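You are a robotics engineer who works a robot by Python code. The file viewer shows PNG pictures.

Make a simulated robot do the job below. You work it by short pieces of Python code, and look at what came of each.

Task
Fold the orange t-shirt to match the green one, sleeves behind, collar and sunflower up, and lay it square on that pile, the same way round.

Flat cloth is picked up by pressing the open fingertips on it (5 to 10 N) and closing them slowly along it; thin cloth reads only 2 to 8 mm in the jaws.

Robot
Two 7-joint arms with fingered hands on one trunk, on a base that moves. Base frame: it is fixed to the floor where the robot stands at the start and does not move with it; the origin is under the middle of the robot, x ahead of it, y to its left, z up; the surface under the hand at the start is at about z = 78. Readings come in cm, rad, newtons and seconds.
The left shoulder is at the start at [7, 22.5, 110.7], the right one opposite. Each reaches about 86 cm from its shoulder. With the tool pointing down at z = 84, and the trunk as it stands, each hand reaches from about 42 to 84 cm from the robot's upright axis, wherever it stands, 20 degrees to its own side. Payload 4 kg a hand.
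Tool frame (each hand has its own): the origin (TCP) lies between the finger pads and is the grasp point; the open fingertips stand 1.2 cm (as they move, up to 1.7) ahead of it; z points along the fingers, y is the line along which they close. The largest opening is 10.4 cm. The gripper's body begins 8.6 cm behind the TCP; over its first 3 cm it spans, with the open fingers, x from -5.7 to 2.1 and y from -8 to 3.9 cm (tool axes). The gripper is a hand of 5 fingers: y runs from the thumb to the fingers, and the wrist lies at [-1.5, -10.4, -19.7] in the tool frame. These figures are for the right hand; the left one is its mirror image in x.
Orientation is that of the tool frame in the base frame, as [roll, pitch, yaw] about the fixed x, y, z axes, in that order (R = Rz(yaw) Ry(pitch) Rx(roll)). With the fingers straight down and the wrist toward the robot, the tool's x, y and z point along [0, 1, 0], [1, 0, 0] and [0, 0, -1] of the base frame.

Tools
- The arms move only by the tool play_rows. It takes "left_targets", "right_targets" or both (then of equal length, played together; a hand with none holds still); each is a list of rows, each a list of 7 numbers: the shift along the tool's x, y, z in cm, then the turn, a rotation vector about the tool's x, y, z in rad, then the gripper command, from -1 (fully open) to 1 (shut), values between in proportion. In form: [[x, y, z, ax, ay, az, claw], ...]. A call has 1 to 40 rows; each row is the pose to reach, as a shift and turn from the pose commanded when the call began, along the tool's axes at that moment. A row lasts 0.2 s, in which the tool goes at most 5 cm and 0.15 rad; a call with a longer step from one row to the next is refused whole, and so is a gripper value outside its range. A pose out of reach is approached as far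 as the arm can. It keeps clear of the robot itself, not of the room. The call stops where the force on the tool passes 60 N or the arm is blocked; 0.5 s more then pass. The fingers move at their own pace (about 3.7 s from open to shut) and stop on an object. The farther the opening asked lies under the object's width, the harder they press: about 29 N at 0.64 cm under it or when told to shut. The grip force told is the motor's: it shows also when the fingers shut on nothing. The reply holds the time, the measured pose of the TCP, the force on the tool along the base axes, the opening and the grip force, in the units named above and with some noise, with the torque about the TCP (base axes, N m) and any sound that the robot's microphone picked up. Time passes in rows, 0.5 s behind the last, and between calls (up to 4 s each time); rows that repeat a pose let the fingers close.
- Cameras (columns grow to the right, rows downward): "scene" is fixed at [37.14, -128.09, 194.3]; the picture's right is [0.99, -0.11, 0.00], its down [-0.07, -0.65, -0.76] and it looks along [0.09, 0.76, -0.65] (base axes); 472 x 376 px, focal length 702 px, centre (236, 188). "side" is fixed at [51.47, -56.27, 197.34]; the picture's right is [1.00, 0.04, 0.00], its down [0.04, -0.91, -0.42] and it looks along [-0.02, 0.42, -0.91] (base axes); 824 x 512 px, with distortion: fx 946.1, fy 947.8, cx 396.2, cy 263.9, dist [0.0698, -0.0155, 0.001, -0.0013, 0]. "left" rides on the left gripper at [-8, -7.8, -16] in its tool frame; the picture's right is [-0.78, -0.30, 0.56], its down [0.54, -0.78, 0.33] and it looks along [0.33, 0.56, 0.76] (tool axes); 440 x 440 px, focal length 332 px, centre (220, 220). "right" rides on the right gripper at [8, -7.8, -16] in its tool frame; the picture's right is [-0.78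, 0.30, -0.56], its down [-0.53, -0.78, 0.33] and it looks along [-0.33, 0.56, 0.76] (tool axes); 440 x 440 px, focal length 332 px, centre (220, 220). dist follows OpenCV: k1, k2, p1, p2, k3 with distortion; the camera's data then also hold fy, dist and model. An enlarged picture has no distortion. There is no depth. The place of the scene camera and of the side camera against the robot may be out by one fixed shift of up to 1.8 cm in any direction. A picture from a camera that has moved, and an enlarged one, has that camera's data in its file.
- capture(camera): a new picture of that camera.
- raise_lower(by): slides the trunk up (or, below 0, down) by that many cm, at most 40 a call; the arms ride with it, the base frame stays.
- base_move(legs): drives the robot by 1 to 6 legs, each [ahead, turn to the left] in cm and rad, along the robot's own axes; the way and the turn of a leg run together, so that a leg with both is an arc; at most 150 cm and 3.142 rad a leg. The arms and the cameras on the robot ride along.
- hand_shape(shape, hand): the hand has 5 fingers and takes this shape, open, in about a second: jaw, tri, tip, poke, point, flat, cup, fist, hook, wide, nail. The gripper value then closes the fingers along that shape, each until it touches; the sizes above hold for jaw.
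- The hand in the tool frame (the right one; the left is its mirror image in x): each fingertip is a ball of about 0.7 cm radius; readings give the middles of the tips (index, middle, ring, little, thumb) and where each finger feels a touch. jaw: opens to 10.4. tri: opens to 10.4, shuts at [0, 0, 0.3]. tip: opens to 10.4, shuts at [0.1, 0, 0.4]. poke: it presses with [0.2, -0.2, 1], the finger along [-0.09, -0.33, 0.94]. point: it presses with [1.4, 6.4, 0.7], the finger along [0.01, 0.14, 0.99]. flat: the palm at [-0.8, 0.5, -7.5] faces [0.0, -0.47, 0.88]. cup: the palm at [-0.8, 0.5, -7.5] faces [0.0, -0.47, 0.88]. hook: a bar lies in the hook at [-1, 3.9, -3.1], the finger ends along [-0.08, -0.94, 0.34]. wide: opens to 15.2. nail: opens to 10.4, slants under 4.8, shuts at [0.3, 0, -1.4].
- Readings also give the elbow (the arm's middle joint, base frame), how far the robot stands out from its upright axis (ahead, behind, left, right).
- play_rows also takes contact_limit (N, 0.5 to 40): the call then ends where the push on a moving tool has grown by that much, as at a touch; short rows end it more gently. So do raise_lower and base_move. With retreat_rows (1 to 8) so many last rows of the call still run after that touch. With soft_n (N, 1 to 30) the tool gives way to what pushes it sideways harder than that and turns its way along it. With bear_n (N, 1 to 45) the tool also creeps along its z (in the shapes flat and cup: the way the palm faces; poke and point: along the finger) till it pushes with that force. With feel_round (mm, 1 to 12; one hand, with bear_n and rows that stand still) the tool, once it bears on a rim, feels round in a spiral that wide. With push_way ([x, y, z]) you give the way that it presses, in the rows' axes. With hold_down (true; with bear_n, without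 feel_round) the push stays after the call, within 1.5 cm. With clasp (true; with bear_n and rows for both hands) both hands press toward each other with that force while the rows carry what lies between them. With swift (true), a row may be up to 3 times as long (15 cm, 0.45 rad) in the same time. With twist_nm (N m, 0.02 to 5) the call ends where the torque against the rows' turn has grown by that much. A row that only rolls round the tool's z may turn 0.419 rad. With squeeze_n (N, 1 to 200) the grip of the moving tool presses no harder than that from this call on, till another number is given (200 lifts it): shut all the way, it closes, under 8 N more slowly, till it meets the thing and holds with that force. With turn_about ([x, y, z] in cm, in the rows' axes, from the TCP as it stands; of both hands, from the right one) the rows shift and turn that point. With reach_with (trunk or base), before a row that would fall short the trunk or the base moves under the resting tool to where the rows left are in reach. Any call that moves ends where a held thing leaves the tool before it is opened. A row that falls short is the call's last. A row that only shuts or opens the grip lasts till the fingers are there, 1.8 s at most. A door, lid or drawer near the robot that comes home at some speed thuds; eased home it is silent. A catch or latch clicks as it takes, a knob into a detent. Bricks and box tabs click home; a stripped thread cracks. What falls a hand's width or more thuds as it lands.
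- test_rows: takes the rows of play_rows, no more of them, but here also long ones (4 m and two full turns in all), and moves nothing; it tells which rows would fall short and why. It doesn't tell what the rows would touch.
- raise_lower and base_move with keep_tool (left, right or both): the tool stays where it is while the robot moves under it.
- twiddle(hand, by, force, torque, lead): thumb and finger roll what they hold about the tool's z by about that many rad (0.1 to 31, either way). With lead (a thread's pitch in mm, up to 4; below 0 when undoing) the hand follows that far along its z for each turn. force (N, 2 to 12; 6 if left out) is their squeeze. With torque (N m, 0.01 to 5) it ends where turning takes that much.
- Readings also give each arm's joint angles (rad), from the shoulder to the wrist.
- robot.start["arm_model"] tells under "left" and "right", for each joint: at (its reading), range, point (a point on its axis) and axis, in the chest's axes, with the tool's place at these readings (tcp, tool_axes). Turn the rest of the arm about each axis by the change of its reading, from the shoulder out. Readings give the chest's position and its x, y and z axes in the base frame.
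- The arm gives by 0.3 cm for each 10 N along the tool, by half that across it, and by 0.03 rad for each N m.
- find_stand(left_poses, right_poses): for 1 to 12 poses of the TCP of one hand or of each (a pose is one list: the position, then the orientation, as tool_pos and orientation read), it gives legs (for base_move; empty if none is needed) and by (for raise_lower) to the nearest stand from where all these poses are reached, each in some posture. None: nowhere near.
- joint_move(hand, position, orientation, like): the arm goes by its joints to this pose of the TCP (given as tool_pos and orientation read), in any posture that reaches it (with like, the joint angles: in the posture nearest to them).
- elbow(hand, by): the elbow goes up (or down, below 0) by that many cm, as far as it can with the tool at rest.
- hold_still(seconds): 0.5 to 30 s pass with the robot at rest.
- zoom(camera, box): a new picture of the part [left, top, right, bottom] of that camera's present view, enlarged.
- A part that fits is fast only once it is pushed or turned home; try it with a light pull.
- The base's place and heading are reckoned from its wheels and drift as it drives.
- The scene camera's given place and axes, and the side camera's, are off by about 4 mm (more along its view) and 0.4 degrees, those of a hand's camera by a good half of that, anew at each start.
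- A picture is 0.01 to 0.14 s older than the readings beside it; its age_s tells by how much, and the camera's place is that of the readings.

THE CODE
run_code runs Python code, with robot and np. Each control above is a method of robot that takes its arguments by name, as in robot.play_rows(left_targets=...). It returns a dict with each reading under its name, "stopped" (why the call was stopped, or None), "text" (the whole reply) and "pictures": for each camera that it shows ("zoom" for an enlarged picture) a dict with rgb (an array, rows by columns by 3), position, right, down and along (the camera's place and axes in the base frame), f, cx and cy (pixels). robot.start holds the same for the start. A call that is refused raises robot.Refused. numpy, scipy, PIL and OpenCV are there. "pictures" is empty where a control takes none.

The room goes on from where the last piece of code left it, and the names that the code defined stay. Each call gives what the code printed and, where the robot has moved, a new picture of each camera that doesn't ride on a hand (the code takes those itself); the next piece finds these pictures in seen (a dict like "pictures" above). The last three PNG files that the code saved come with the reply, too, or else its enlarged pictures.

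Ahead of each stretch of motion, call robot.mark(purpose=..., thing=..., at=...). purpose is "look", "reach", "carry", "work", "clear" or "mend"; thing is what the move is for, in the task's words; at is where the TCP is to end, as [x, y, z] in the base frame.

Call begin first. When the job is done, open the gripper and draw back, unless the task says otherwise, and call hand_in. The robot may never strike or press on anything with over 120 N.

Request:
begin()

```text
The code runs in /workdir/runs/start0.
time_s: 0.0
left_tool_pos: [59.83, 8.12, 99.7]
left_orientation: [-3.14, 0.0, 1.573]
left_force: [0.0, 0.0, 0.0]
left_torque: [0.0, 0.0, 0.0]
left_opening: 10.37
left_gripper_force: 0.1
left_shape: jaw
left_fingertips: [[-0.54, 5.81, 0.32], [1.1, 5.8, 0.46], [2.83, 6.01, -0.04], [4.24, 5.68, -1.9], [-0.03, -5.91, 0.2]]
left_joint angles: [1.403, 0.447, -1.077, 1.705, 0.866, -1.71, 1.023]
left_elbow: [37.3, 35.2, 106.6]
right_tool_pos: [39.13, -42.5, 107.96]
right_orientation: [-3.142, -0.002, 1.571]
right_force: [0.0, 0.0, 0.0]
right_torque: [0.0, 0.0, 0.0]
right_opening: 10.37
right_gripper_force: 0.1
right_shape: jaw
right_fingertips: [[0.63, 5.79, 0.31], [-1.15, 5.94, 0.44], [-2.81, 5.9, 0.01], [-4.3, 5.71, -1.91], [0.02, -5.94, 0.19]]
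right_joint angles: [0.663, 2.096, -0.372, 2.115, 1.897, -1.03, 0.349]
right_elbow: [-1.3, -51.4, 124.4]
trunk travel left (down, up): [-60.2, 33.8]
robot x, y, heading: [0.13, 0.14, 0.003]
stands out: [67.0, 27.0, 43.0, 59.0]
chest position: [0.02, -0.01, 110.7]
chest axes: [[1.0, 0.0, -0.0001], [0.0, 1.0, 0.0001], [0.0001, -0.0001, 1.0]]
at 0 s; pictures: scene, side
```

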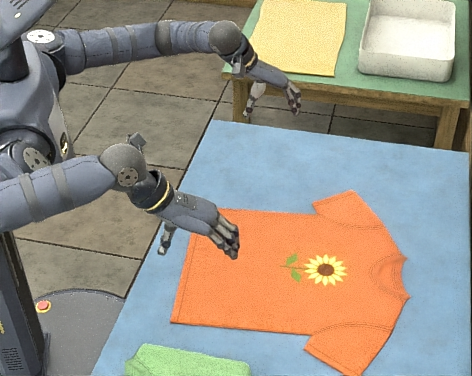

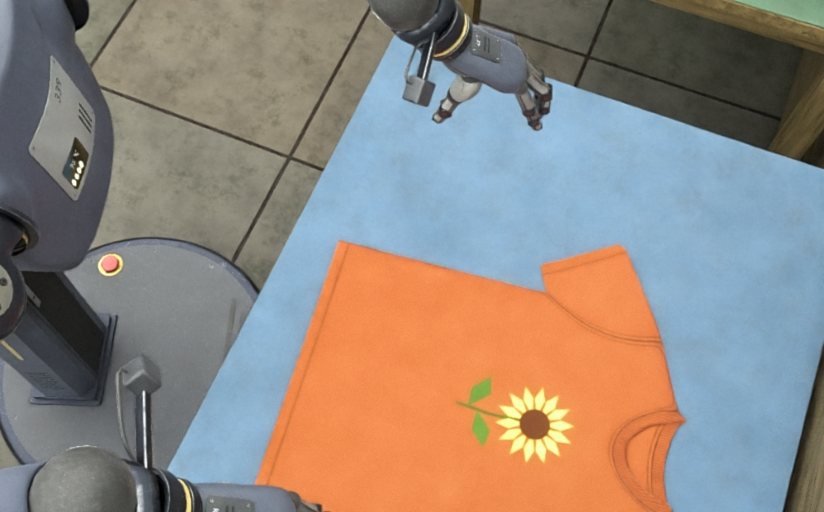

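```python
from PIL import Image
import cv2
print(robot.start.keys())
for k,v in robot.start['pictures'].items():
    print(k,{a:(b if a!='rgb' else b.shape) for a,b in v.items()})
def save(p,name,s=1):
    im=Image.fromarray(p['rgb'])
    if s!=1: im=im.resize((int(im.width*s),int(im.height*s)),Image.LANCZOS)
    im.save(name)
L=robot.capture(camera='left'); R=robot.capture(camera='right')
print(L.keys())
pl=L['pictures']['left']; pr=R['pictures']['right']
save(pl,'l.png',2); save(pr,'r.png',2)
save(robot.start['pictures']['scene'],'s.png',2)
print(robot.start['arm_model'])
```

```text
dict_keys(['stopped', 'text', 'time_s', 'left_tool_pos', 'left_orientation', 'left_force', 'left_torque', 'left_opening', 'left_gripper_force', 'left_shape', 'left_fingertips', 'left_joint angles', 'left_elbow', 'right_tool_pos', 'right_orientation', 'right_force', 'right_torque', 'right_opening', 'right_gripper_force', 'right_shape', 'right_fingertips', 'right_joint angles', 'right_elbow', 'trunk travel left (down, up)', 'robot x, y, heading', 'stands out', 'chest position', 'chest axes', 'pictures', 'arm_model'])
scene {'position': array([  37.14, -128.09,  194.3 ]), 'right': array([ 0.9937, -0.1123,  0.    ]), 'down': array([-0.0729, -0.645 , -0.7607]), 'along': array([ 0.0854,  0.7559, -0.6491]), 'f': 701.6, 'cx': 236.0, 'cy': 188.0, 'age_s': 0.045, 'rgb': (376, 472, 3)}
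right {'position': array([ 31.43, -34.49, 123.95]), 'right': array([ 0.2966, -0.7779,  0.5539]), 'down': array([-0.7766, -0.5341, -0.3343]), 'along': array([ 0.5559, -0.331 , -0.7625]), 'f': 332.1, 'cx': 220.0, 'cy': 220.0, 'age_s': 0.026, 'rgb': (440, 440, 3)}
left {'position': array([5.201e+01, 6.000e-02, 1.157e+02]), 'right': array([-0.2953, -0.7757, -0.5578]), 'down': array([-0.7783,  0.5339, -0.3305]), 'along': array([ 0.5541,  0.3366, -0.7613]), 'f': 332.1, 'cx': 220.0, 'cy': 220.0, 'age_s': 0.043, 'rgb': (440, 440, 3)}
side {'position': array([ 51.47, -56.27, 197.34]), 'right': array([0.999 , 0.0437, 0.    ]), 'down': array([ 0.0397, -0.907 , -0.4193]), 'along': array([-0.0183,  0.4189, -0.9079]), 'f': 946.1, 'cx': 396.2, 'cy': 263.9, 'fy': 947.8, 'dist': array([ 0.0698, -0.0155,  0.001 , -0.0013,  0.    ]), 'model': 'radial', 'age_s': 0.106, 'rgb': (512, 824, 3)}
dict_keys(['stopped', 'text', 'taken', 'pictures'])
{'left': {'at': [1.40412, 0.44628, -1.07634, 1.70466, 0.86603, -1.71007, 1.02206], 'range': [[-1.15192, 2.96706], [-0.40143, 2.56563], [-2.56563, 2.56563], [0.03491, 2.51327], [-2.86234, 2.86234], [-2.00713, 2.00713], [-3.00197, 3.00197]], 'point': [[6.98, 15.51, 0.01], [6.98, 22.51, 0.01], [15.79, 26.79, -1.48], [37.25, 35.17, -4.12], [42.41, 27.43, -0.13], [49.38, 9.63, 8.75], [52.68, 9.63, 4.36]], 'axis': [[0.0, -1.0, 0.0001], [0.1658, 0.0001, 0.9862], [-0.8896, -0.4315, 0.1496], [0.056, -0.4282, -0.902], [-0.3305, 0.8445, -0.4214], [-0.6814, -0.5224, -0.5126], [-0.6009, -0.0006, 0.7993]], 'slides': [False, False, False, False, False, False, False], 'tcp': [59.8, 8.14, -10.98], 'tool_axes': [[-0.0012, 1.0, -0.0001], [1.0, 0.0012, -0.0012], [-0.0012, -0.0001, -1.0]]}, 'right': {'at': [0.66288, 2.09544, -0.37176, 2.11534, 1.89752, -1.02974, 0.34872], 'range':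 [[-1.15192, 2.96706], [-0.40143, 2.56563], [-2.56563, 2.56563], [0.03491, 2.51327], [-2.86234, 2.86234], [-2.00713, 2.00713], [-3.00197, 3.00197]], 'point': [[6.98, -15.49, 0.01], [6.98, -22.49, 0.01], [3.93, -31.06, 3.92], [-1.33, -51.41, 13.69], [8.56, -50.18, 15.44], [28.65, -44.01, 17.0], [31.96, -44.0, 12.61]], 'axis': [[0.0, -1.0, 0.0001], [-0.7881, -0.0001, -0.6155], [-0.3083, -0.8654, 0.3949], [-0.21, 0.4668, 0.8591], [0.9533, 0.2927, 0.074], [0.2728, -0.9402, 0.2041], [0.6019, 0.0013, -0.7986]], 'slides': [False, False, False, False, False, False, False], 'tcp': [39.1, -42.47, -2.72], 'tool_axes': [[0.0001, 1.0, 0.0017], [1.0, -0.0002, 0.0001], [0.0001, 0.0017, -1.0]]}}
at 0 s; pictures: l.png, r.png, s.png
```

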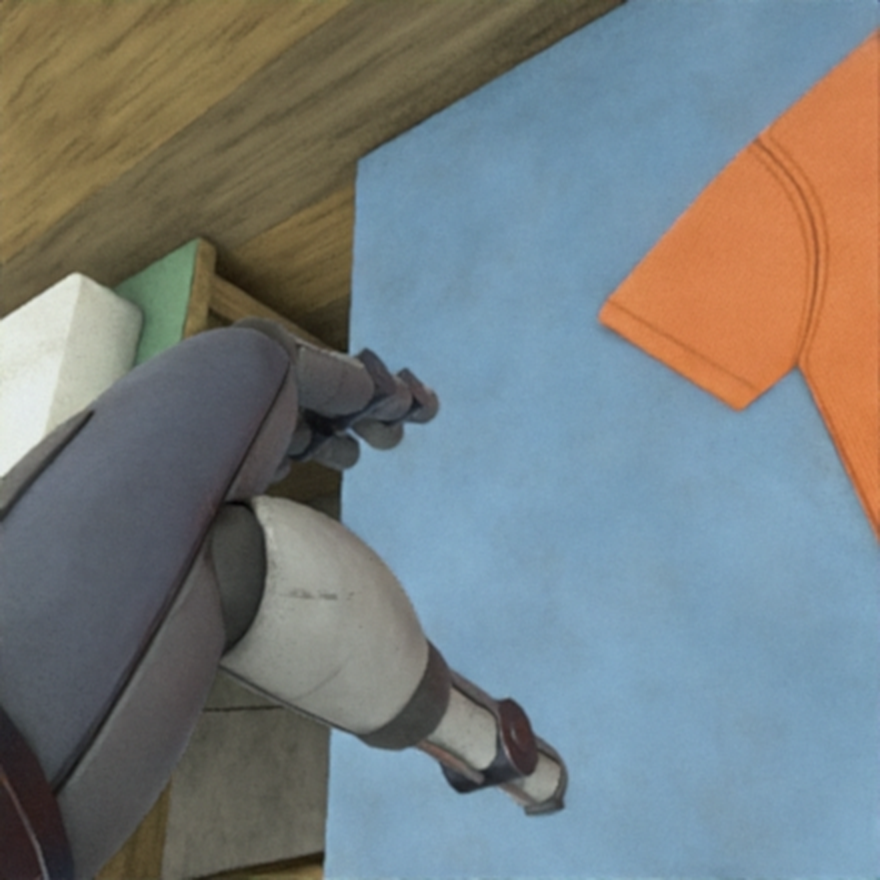

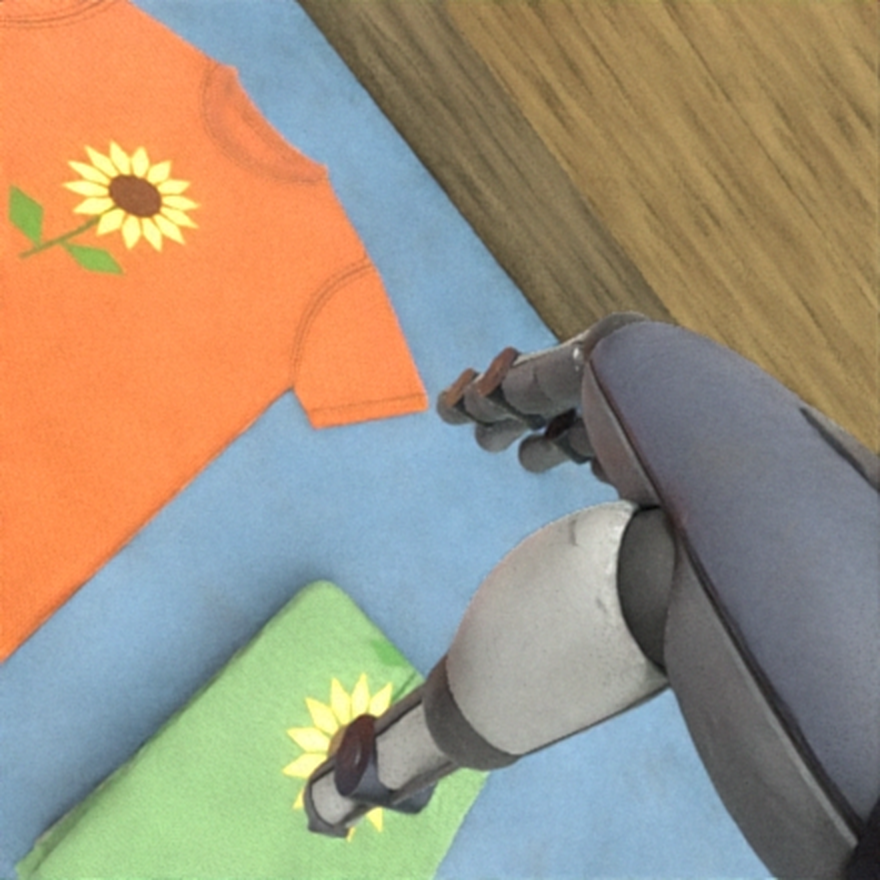

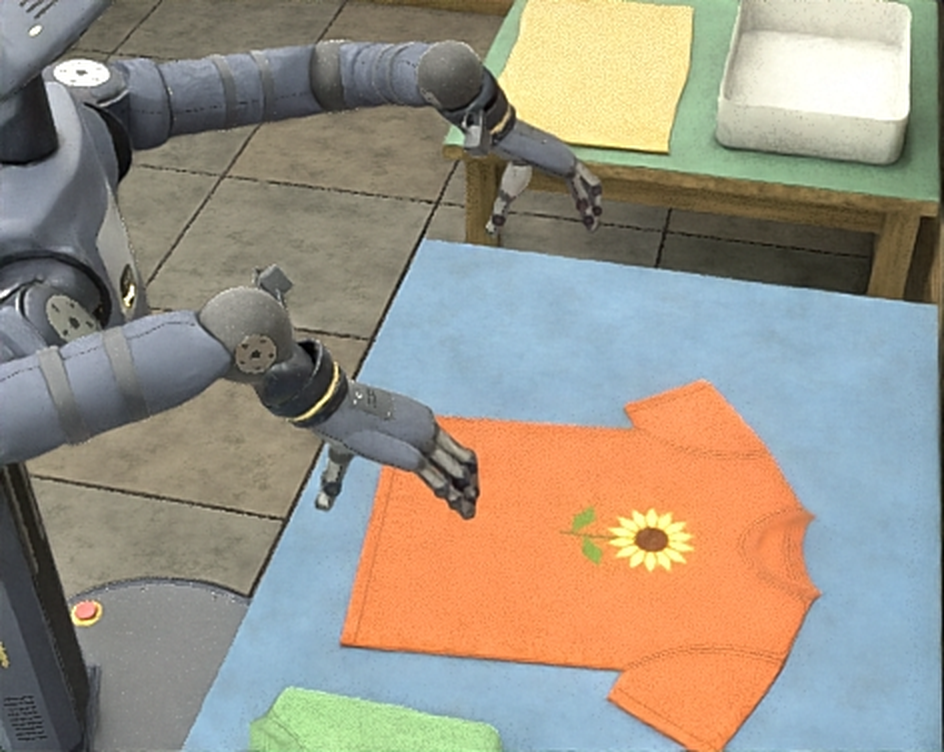

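```python
def proj(p,P):
    P=np.asarray(P,float); d=P-p['position']
    x=d@p['right']; y=d@p['down']; z=d@p['along']
    xn=x/z; yn=y/z
    if 'dist' in p and p['dist'] is not None:
        k1,k2,p1,p2,k3=p['dist']; r2=xn*xn+yn*yn
        rad=1+k1*r2+k2*r2**2+k3*r2**3
        xd=xn*rad+2*p1*xn*yn+p2*(r2+2*xn*xn); yd=yn*rad+p1*(r2+2*yn*yn)+2*p2*xn*yn
        xn,yn=xd,yd
    u=p['f']*xn+p['cx']; v=p.get('fy',p['f'])*yn+p['cy']
    u=np.where(z>0,u,-1e4)
    return np.stack([u,v],-1)
def ray(p,u,v):
    xn=(u-p['cx'])/p['f']; yn=(v-p['cy'])/p.get('fy',p['f'])
    if 'dist' in p and p['dist'] is not None:
        K=np.array([[p['f'],0,p['cx']],[0,p.get('fy',p['f']),p['cy']],[0,0,1]])
        xn,yn=cv2.undistortPoints(np.array([[[u,v]]],float),K,np.array(p['dist'],float))[0,0]
    d=p['along']+xn*p['right']+yn*p['down']
    return d/np.linalg.norm(d)
def back(p,u,v,z=78):
    d=ray(p,u,v); t=(z-p['position'][2])/d[2]
    return p['position']+t*d
def ortho(p,z=78,xr=(10,110),yr=(-80,40),s=8,grid=True,name=None):
    # image: up = +x, left=+y
    H=int((xr[1]-xr[0])*s); W=int((yr[1]-yr[0])*s)
    X=xr[1]-(np.arange(H)+.5)/s; Y=yr[1]-(np.arange(W)+.5)/s
    XX,YY=np.meshgrid(X,Y,indexing='ij')
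    uv=proj(p,np.stack([XX,YY,np.full_like(XX,z)],-1)).astype(np.float32)
    im=cv2.remap(p['rgb'],uv[...,0]-.5,uv[...,1]-.5,cv2.INTER_CUBIC)
    im=np.ascontiguousarray(im)
    if grid:
        ov=im.copy()
        for x in range(int(np.ceil(xr[0]/10)*10),int(xr[1])+1,10):
            r=int((xr[1]-x)*s); cv2.line(ov,(0,r),(W,r),(255,255,255),1)
        for y in range(int(np.ceil(yr[0]/10)*10),int(yr[1])+1,10):
            c=int((yr[1]-y)*s); cv2.line(ov,(c,0),(c,H),(255,255,255),1)
        im=cv2.addWeighted(im,.65,ov,.35,0)
        for x in range(int(np.ceil(xr[0]/10)*10),int(xr[1])+1,10):
            r=int((xr[1]-x)*s); cv2.putText(im,str(x),(2,r-2),0,.45,(255,255,0),1)
        for y in range(int(np.ceil(yr[0]/10)*10),int(yr[1])+1,10):
            c=int((yr[1]-y)*s); cv2.putText(im,str(y),(c+2,12),0,.45,(255,255,0),1)
    if name: Image.fromarray(im).save(name)
    return im
S0=robot.start['pictures']
ortho(S0['scene'],name='o1.png'); ortho(S0['side'],name='o2.png'); ortho(pr,name='o3.png');
```

```text
at 0 s; pictures: o1.png, o2.png, o3.png
```

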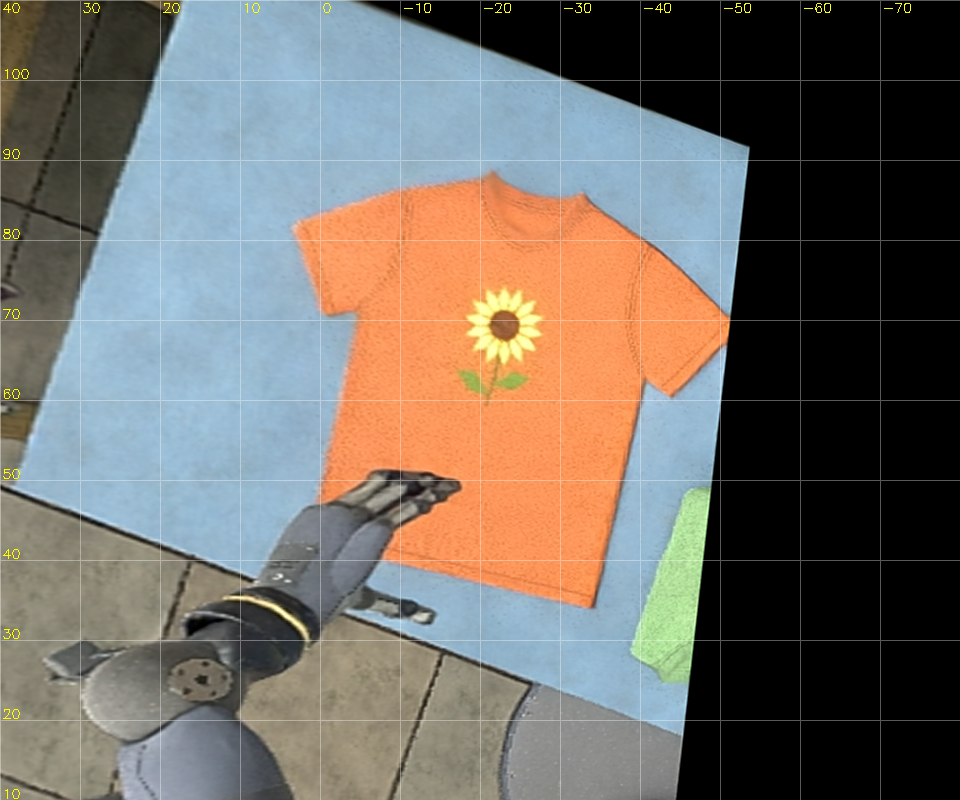

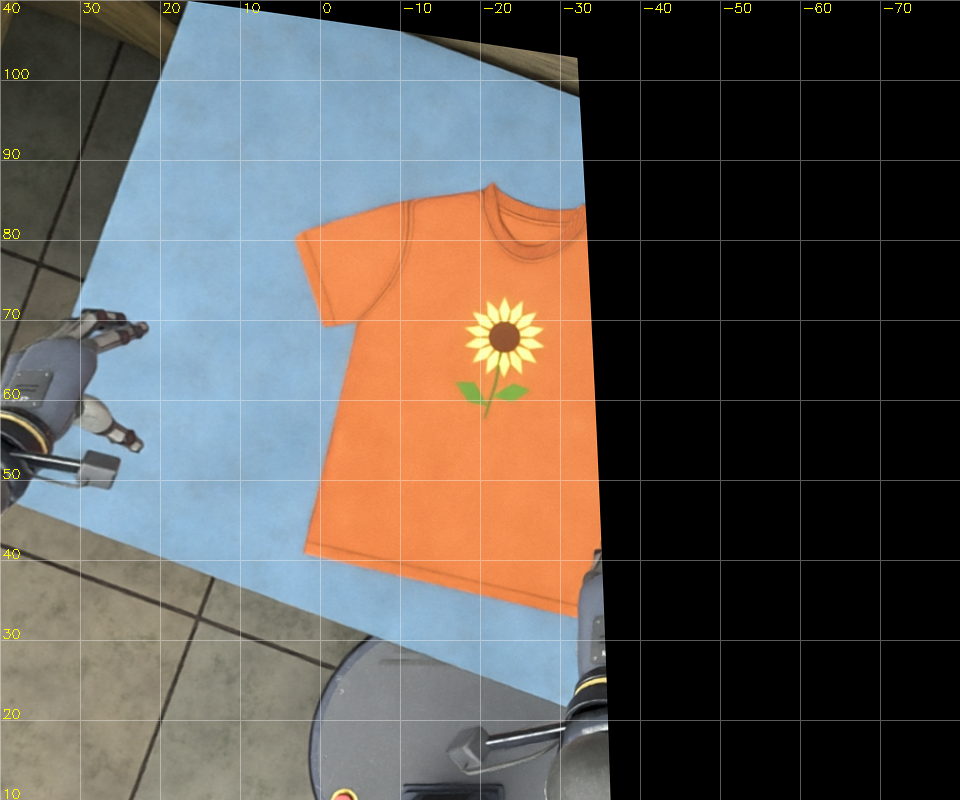

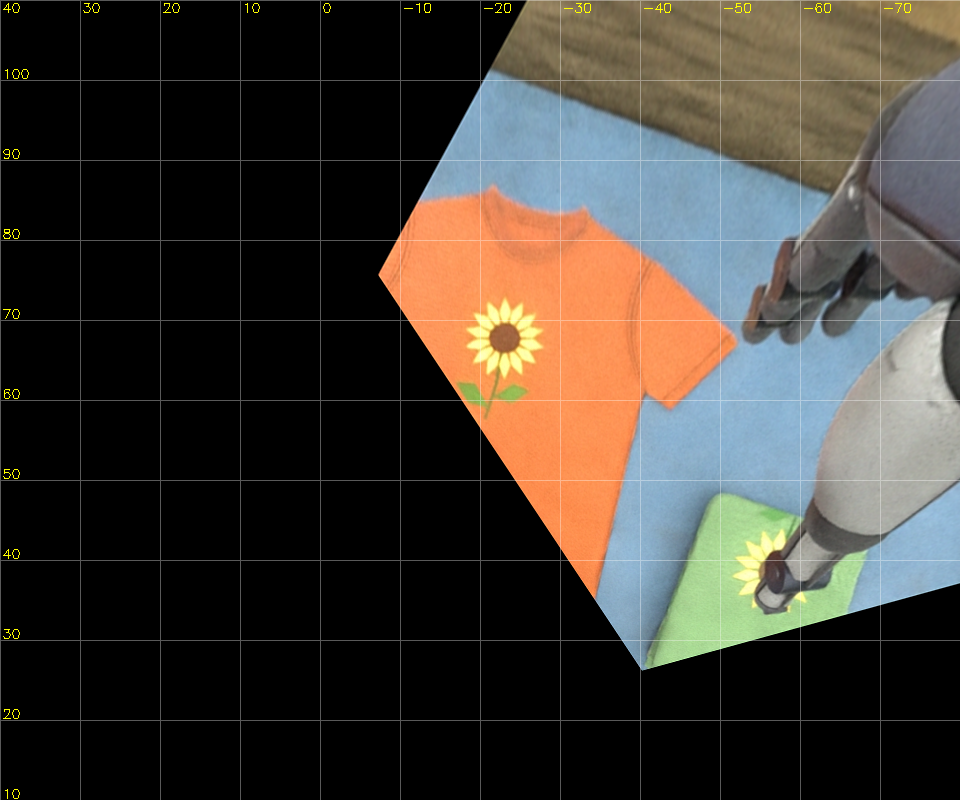

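```python
z1=robot.zoom(camera='scene',box=[110,310,270,376])['pictures']['zoom']; save(z1,'z1.png')
z2=robot.zoom(camera='right',box=[0,260,260,440])['pictures']['zoom']; save(z2,'z2.png')
z3=robot.zoom(camera='side',box=[520,230,740,512])['pictures']['zoom']; save(z3,'z3.png')
print(z1['rgb'].shape,z2['rgb'].shape,z3['rgb'].shape)
```

```text
(376, 472, 3) (440, 440, 3) (511, 824, 3)
at 0 s; pictures: z1.png, z2.png, z3.png
```

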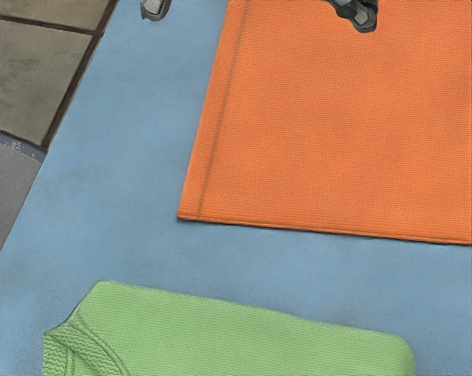

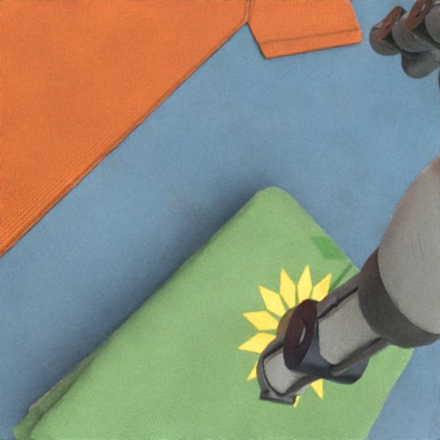

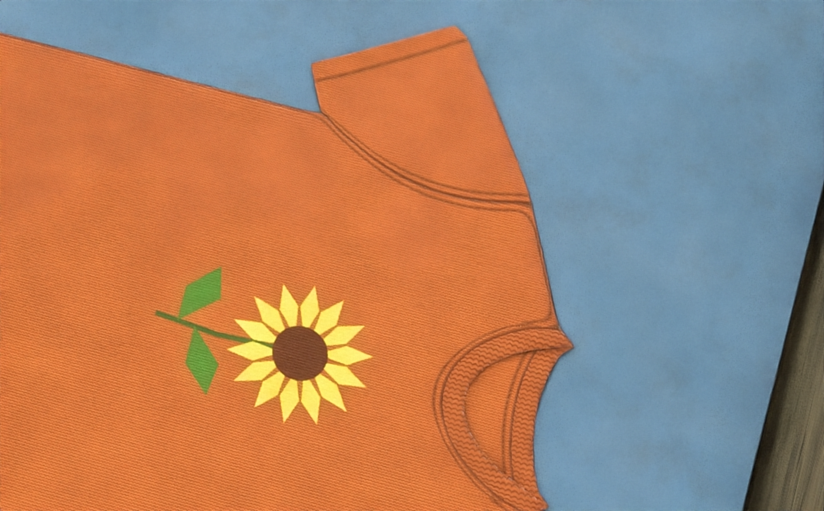

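```python
import time
t=time.time()
z1=robot.zoom(camera='side',box=[590,390,720,512])['pictures']['zoom']; save(z1,'z1.png')
z2=robot.zoom(camera='scene',box=[115,330,195,376])['pictures']['zoom']; save(z2,'z2.png',2)
z3=robot.zoom(camera='right',box=[0,350,90,440])['pictures']['zoom']; save(z3,'z3.png',2)
print(time.time()-t)
```

```text
5.908411502838135
at 0 s; pictures: z1.png, z2.png, z3.png
```

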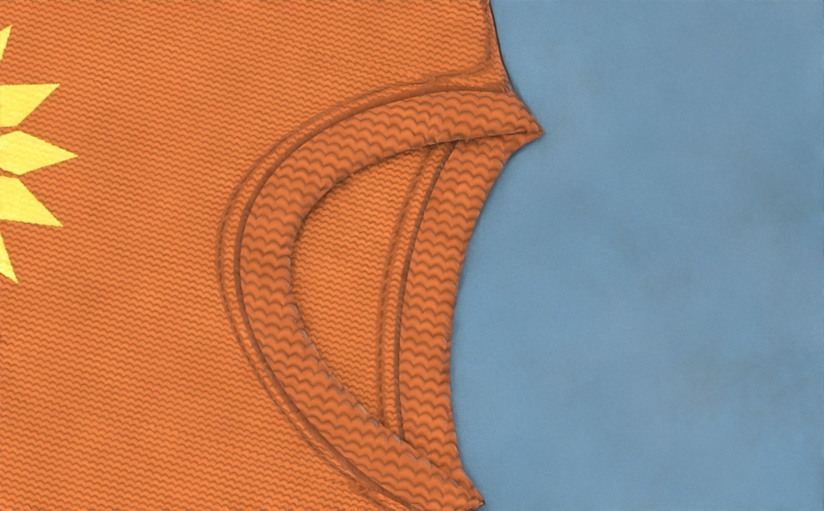

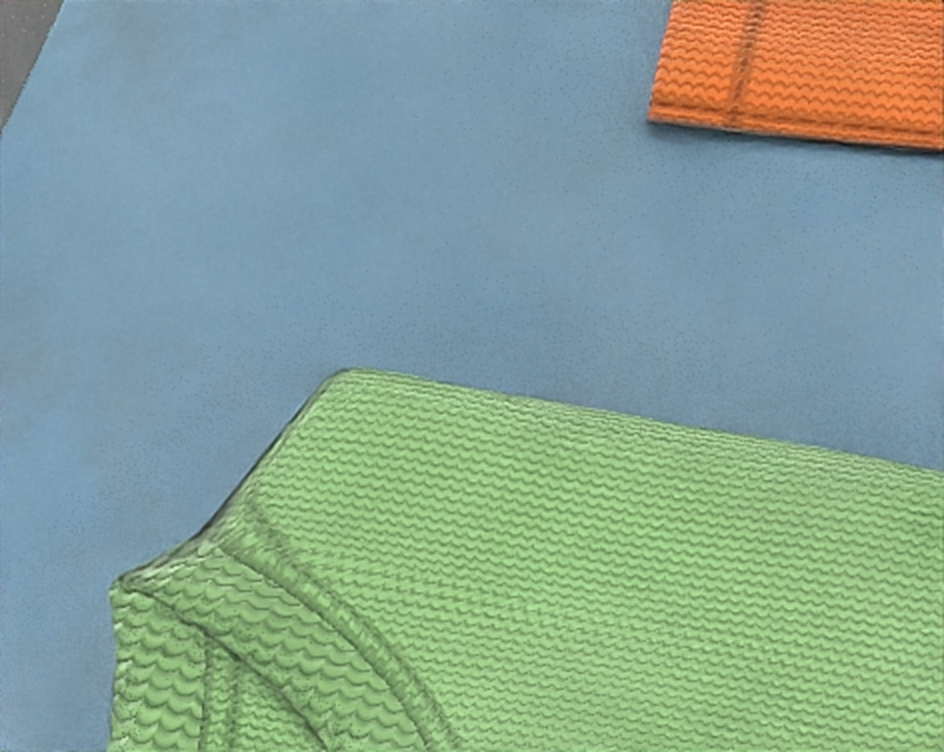

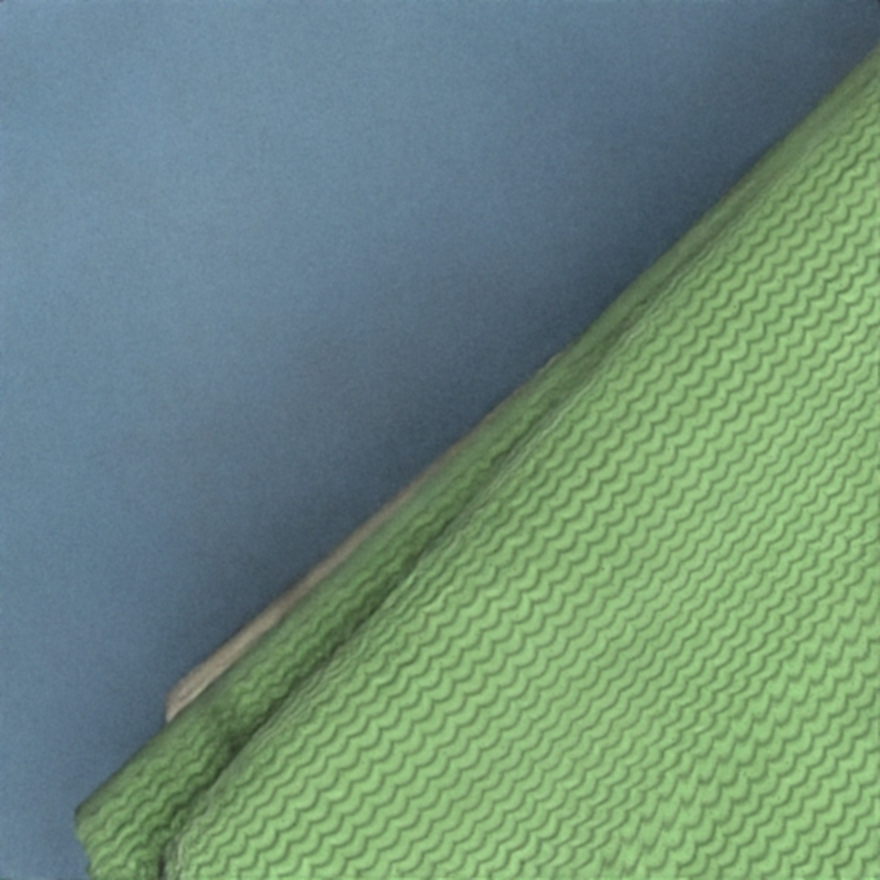

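```python
def tri(obs):
    A=np.zeros((3,3));b=np.zeros(3)
    for p,u,v,*off in obs:
        d=ray(p,u,v); M=np.eye(3)-np.outer(d,d); o=p['position']+(off[0] if off else 0)
        A+=M;b+=M@o
    X=np.linalg.solve(A,b)
    res=[np.linalg.norm((np.eye(3)-np.outer(ray(p,u,v),ray(p,u,v)))@(X-p['position']-(off[0] if off else 0))) for p,u,v,*off in obs]
    return X.round(2),np.round(res,2)
sc_off=np.array([-1.5,0,0])
print('pile near-left corner',tri([(z2,345/2,369/2,sc_off),(z3,165/2,862/2)]))
print('collar tip at z',[back(z2,113/2,588/2,z).round(1)+sc_off for z in (78,80,82,84)])
print('lower hem corner',[back(z3,78/2,815/2,z).round(1) for z in (78,80,82,84)])
print('beige corner',[back(z3,167/2,700/2,z).round(1) for z in (78,80,82,84)])
def mosaic(cam,boxes,z=78,xr=(10,110),yr=(-80,40),s=8,name=None,off=None,pics=None):
    if pics is None: pics=[robot.zoom(camera=cam,box=b)['pictures']['zoom'] for b in boxes]
    out=None
    for p in pics:
        q=dict(p)
        if off is not None: q['position']=p['position']+off
        im=ortho(q,z,xr,yr,s,grid=False)
        q['rgb']=np.full_like(p['rgb'],255); m=ortho(q,z,xr,yr,s,grid=False)[...,0]>=254
        m=cv2.erode(m.astype(np.uint8),np.ones((3,3)))>0
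        if out is None: out=np.zeros_like(im)
        out[m]=im[m]
    out=gridify(out,xr,yr,s)
    if name: Image.fromarray(out).save(name)
    return pics
def gridify(im,xr,yr,s,step=5):
    H,W=im.shape[:2]; ov=im.copy()
    xs=range(int(np.ceil(xr[0]/step)*step),int(xr[1])+1,step); ys=range(int(np.ceil(yr[0]/step)*step),int(yr[1])+1,step)
    for x in xs:
        r=int((xr[1]-x)*s); cv2.line(ov,(0,r),(W,r),(255,255,255),1)
    for y in ys:
        c=int((yr[1]-y)*s); cv2.line(ov,(c,0),(c,H),(255,255,255),1)
    im=cv2.addWeighted(im,.7,ov,.3,0)
    for x in xs:
        r=int((xr[1]-x)*s); cv2.putText(im,str(x),(2,r-2),0,.42,(255,255,0),1)
    for y in ys:
        c=int((yr[1]-y)*s); cv2.putText(im,str(y),(c+2,12),0,.42,(255,255,0),1)
    return im
pr_z=mosaic('right',[[0,220,220,440],[120,220,340,440]],z=82,xr=(15,55),yr=(-75,-35),s=20,name='m1.png')
ps_z=mosaic('scene',[[110,276,270,376]],z=82,xr=(15,55),yr=(-75,-35),s=20,name='m2.png',off=sc_off)
```

```text
pile near-left corner (array([ 27.13, -41.18,  81.07]), array([0.1, 0.1]))
collar tip at z [array([ 23.1, -42.9,  78. ]), array([ 23.3, -44.4,  80. ]), array([ 23.5, -45.8,  82. ]), array([ 23.7, -47.3,  84. ])]
lower hem corner [array([ 26.9, -40.6,  78. ]), array([ 27.1, -40.4,  80. ]), array([ 27.3, -40.1,  82. ]), array([ 27.5, -39.8,  84. ])]
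beige corner [array([ 28. , -40.8,  78. ]), array([ 28.2, -40.6,  80. ]), array([ 28.3, -40.3,  82. ]), array([ 28.5, -40. ,  84. ])]
at 0 s; pictures: m1.png, m2.png
```

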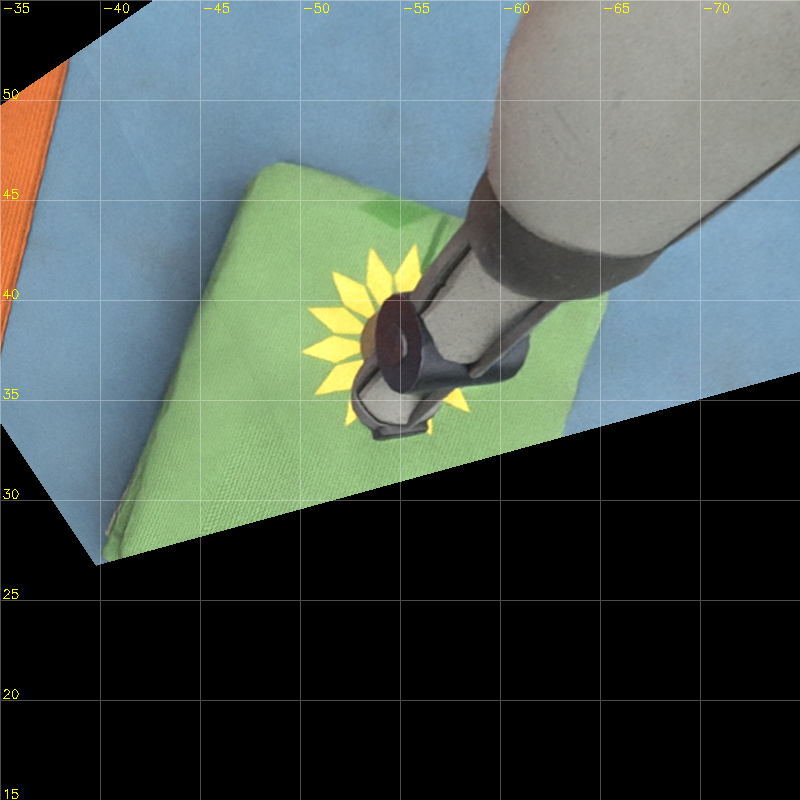

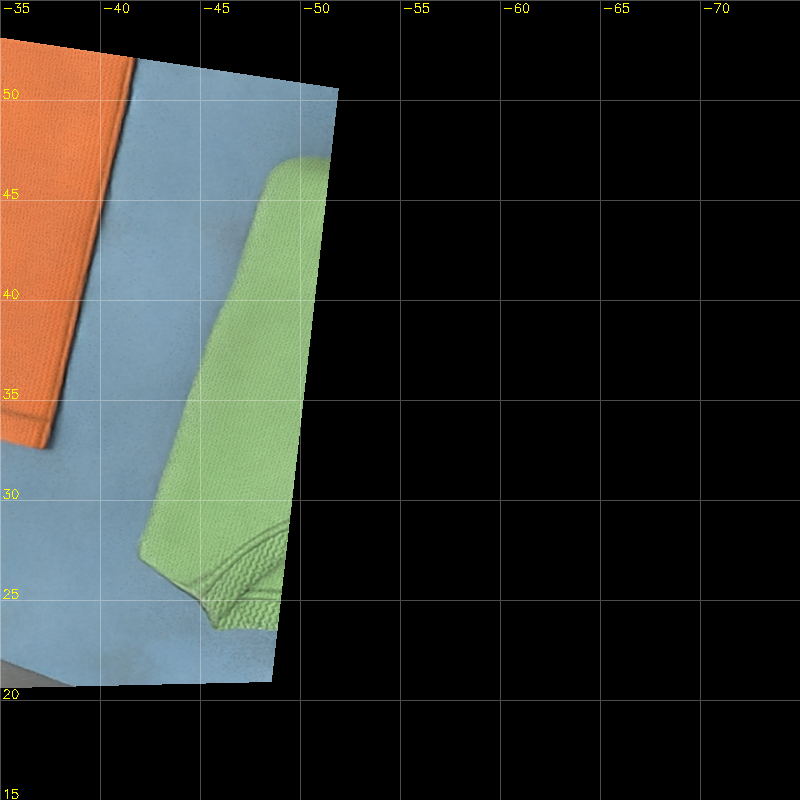

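```python
side0=mosaic('side',[[240,220,480,512],[440,220,720,512]],z=78.2,xr=(25,95),yr=(-58,12),s=14,name='m1.png')
scene0=mosaic('scene',[[160,180,320,340],[270,180,430,376]],z=78.2,xr=(25,95),yr=(-58,12),s=14,name='m2.png',off=sc_off)
right0=mosaic('right',[[0,0,220,220],[0,140,220,360]],z=78.2,xr=(25,95),yr=(-58,12),s=14,name='m3.png')
```

```text
at 0 s; pictures: m1.png, m2.png, m3.png
```

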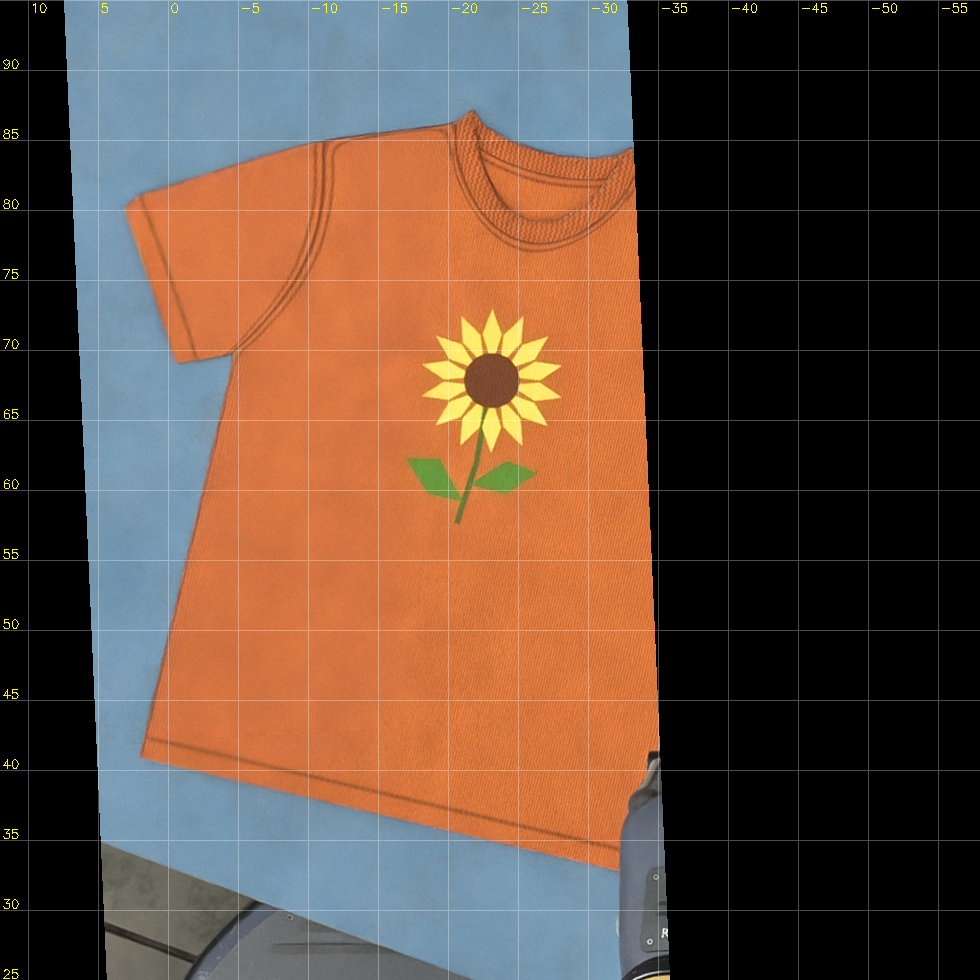

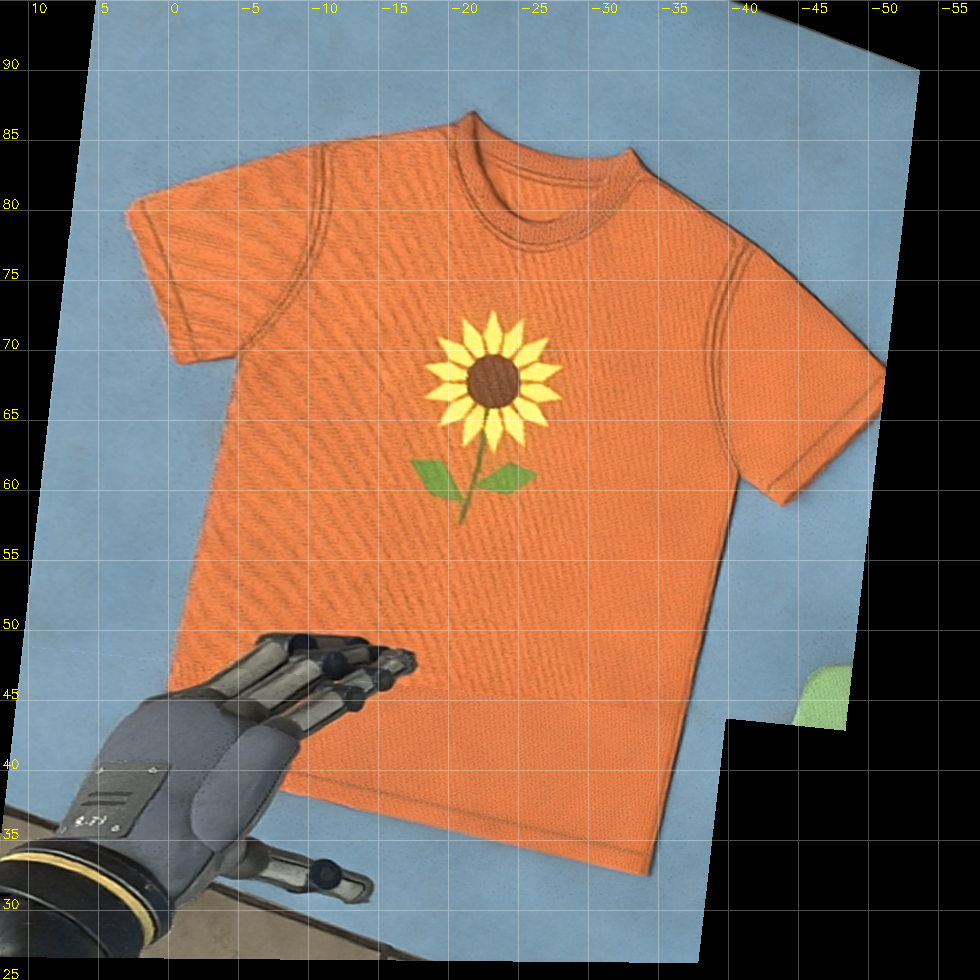

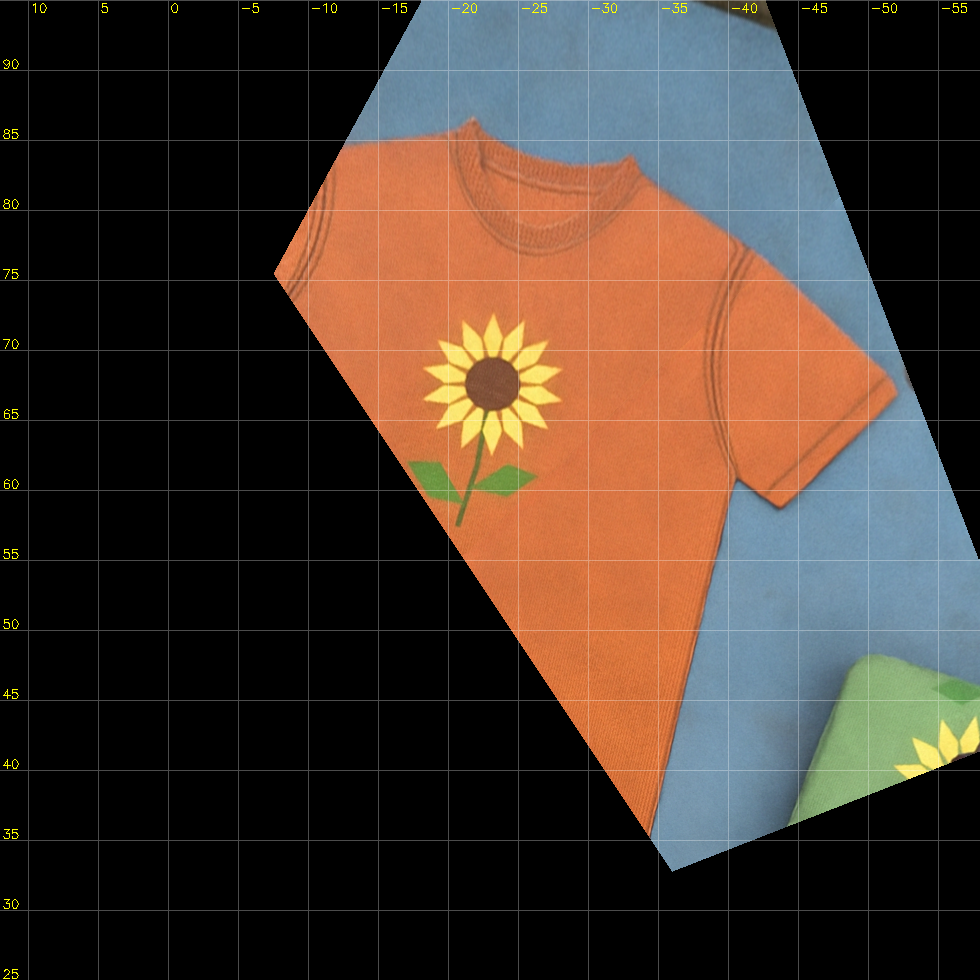

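```python
from scipy.spatial.transform import Rotation as Rot, Slerp
from scipy.optimize import least_squares
AM=robot.start['arm_model']
def rv(v): return Rot.from_rotvec(v).as_matrix()
def fk(hand,q):
    m=AM[hand]; R=np.eye(3); t=np.zeros(3); pts=[]
    for i in range(7):
        a=np.array(m['axis'][i]); p=np.array(m['point'][i]); pts.append(R@p+t)
        Ri=rv(a/np.linalg.norm(a)*(q[i]-m['at'][i])); t=t+R@(p-Ri@p); R=R@Ri
    return R@np.array(m['tcp'])+t, R@np.array(m['tool_axes']).T, np.array(pts)
def Rz(d): return rv([0,0,np.radians(d)])
R0=np.array([[0,1,0],[1,0,0],[0,0,-1.]])
def ori(yaw,tilt=0,lean=0):
    # yaw: heading of tool y; tilt>0: fingertips swing toward tool y (wrist goes back); lean about tool y (>0: wrist toward +x of tool)
    return Rz(yaw)@R0@rv([-np.radians(tilt),0,0])@rv([0,-np.radians(lean),0])
def rpy(R): return Rot.from_matrix(R).as_euler('xyz')
def pose(st,h): return np.array(st[h+'_tool_pos'],float), Rot.from_euler('xyz',st[h+'_orientation']).as_matrix()
st=robot.start
print(fk('left',st['left_joint angles'])[:2]); print(ori(0,30)[:,2],ori(0,0,30)[:,2])
def torows(cur,seq):
    p0,Rc=cur
    return [list(map(float,np.r_[Rc.T@(np.array(p)-p0),Rot.from_matrix(Rc.T@R).as_rotvec(),g])) for p,R,g in seq]
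hem=np.array([36.7,-16.15]); ax=np.array([np.cos(np.radians(-12.9)),np.sin(np.radians(-12.9))]); bx=np.array([-ax[1],ax[0]])
def sh(a,b,z=79): return np.r_[hem+a*ax+b*bx,z]
Pl=sh(3,9.85); Pr=sh(45,9.85); print(Pl,Pr)
r=robot.find_stand(left_poses=[list(Pl)+list(rpy(ori(77)))],right_poses=[list(Pr)+list(rpy(ori(77)))]); print(r['text'])
r=robot.find_stand(left_poses=[list(Pl)+list(rpy(ori(60)))],right_poses=[list(Pr)+list(rpy(ori(60,0,20)))]); print(r['text'])
r=robot.test_rows(left_targets=torows(pose(st,'left'),[(Pl+[0,0,10],ori(77),0),(Pl,ori(77),0)]),right_targets=torows(pose(st,'right'),[(Pr+[0,0,10],ori(77),0),(Pr,ori(77),0)])); print(r)
```

```text
(array([ 59.78830209,   8.16896034, -11.06004234]), array([[-2.23257501e-03,  9.99996076e-01, -2.39677036e-03],
       [ 9.99998232e-01,  2.23275128e-03,  2.15759959e-05],
       [ 2.54869821e-05, -2.39659792e-03, -9.99997853e-01]]))
[ 0.5        0.        -0.8660254] [ 0.        -0.5       -0.8660254]
[41.82329723 -7.21835259 79.        ] [ 82.76326738 -16.59485746  79.        ]
legs: [[0.0, -0.785], [21.21, 0.0], [0.0, 1.309]]
by: -10.0
legs: [[15.0, 0.0]]
by: -10.0
{'stopped': None, 'text': 'right hand would fall short: row 1, 2 (row 1: the arm is stretched; short by 10.8 cm and 0.262 rad; no clear posture reaches the last pose from here; it does with the base 20.0 cm ahead and 0.0 to the left; with reach_with the robot looks for a place from which the rows are in reach)\nleft fingertips at the last pose, as now bent (base frame): [[43.7, -1.7, 78.7], [42.1, -1.2, 78.6], [40.4, -0.7, 79.0], [38.9, -0.7, 80.9], [40.5, -12.9, 78.8]]\nright fingertips at the last pose, as now bent (base frame): [[83.5, -10.8, 78.7], [85.1, -11.1, 78.6], [86.8, -11.5, 79.0], [88.2, -12.0, 80.9], [81.4, -22.3, 78.8]]', 'right hand would fall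 short': 'row 1, 2 (row 1: the arm is stretched; short by 10.8 cm and 0.262 rad; no clear posture reaches the last pose from here; it does with the base 20.0 cm ahead and 0.0 to the left; with reach_with the robot looks for a place from which the rows are in reach)', 'left fingertips at the last pose, as now bent (base frame)': [[43.7, -1.7, 78.7], [42.1, -1.2, 78.6], [40.4, -0.7, 79.0], [38.9, -0.7, 80.9], [40.5, -12.9, 78.8]], 'right fingertips at the last pose, as now bent (base frame)': [[83.5, -10.8, 78.7], [85.1, -11.1, 78.6], [86.8, -11.5, 79.0], [88.2, -12.0, 80.9], [81.4, -22.3, 78.8]], 'pictures': {}}
at 0 s; pictures: scene, side
```

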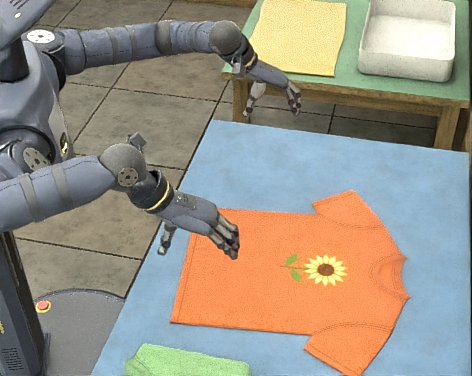

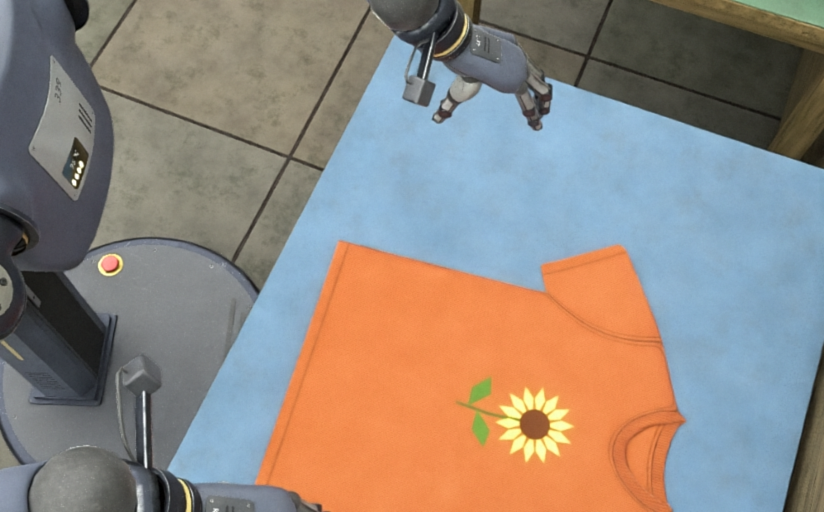

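```python
z1=robot.zoom(camera='right',box=[145,165,220,240])['pictures']['zoom']; save(z1,'z1.png',2)
z2=robot.zoom(camera='left',box=[295,135,385,225])['pictures']['zoom']; save(z2,'z2.png',2)
z3=robot.zoom(camera='scene',box=[295,315,374,376])['pictures']['zoom']; save(z3,'z3.png',2)
```

```text
at 0 s; pictures: z1.png, z2.png, z3.png
```

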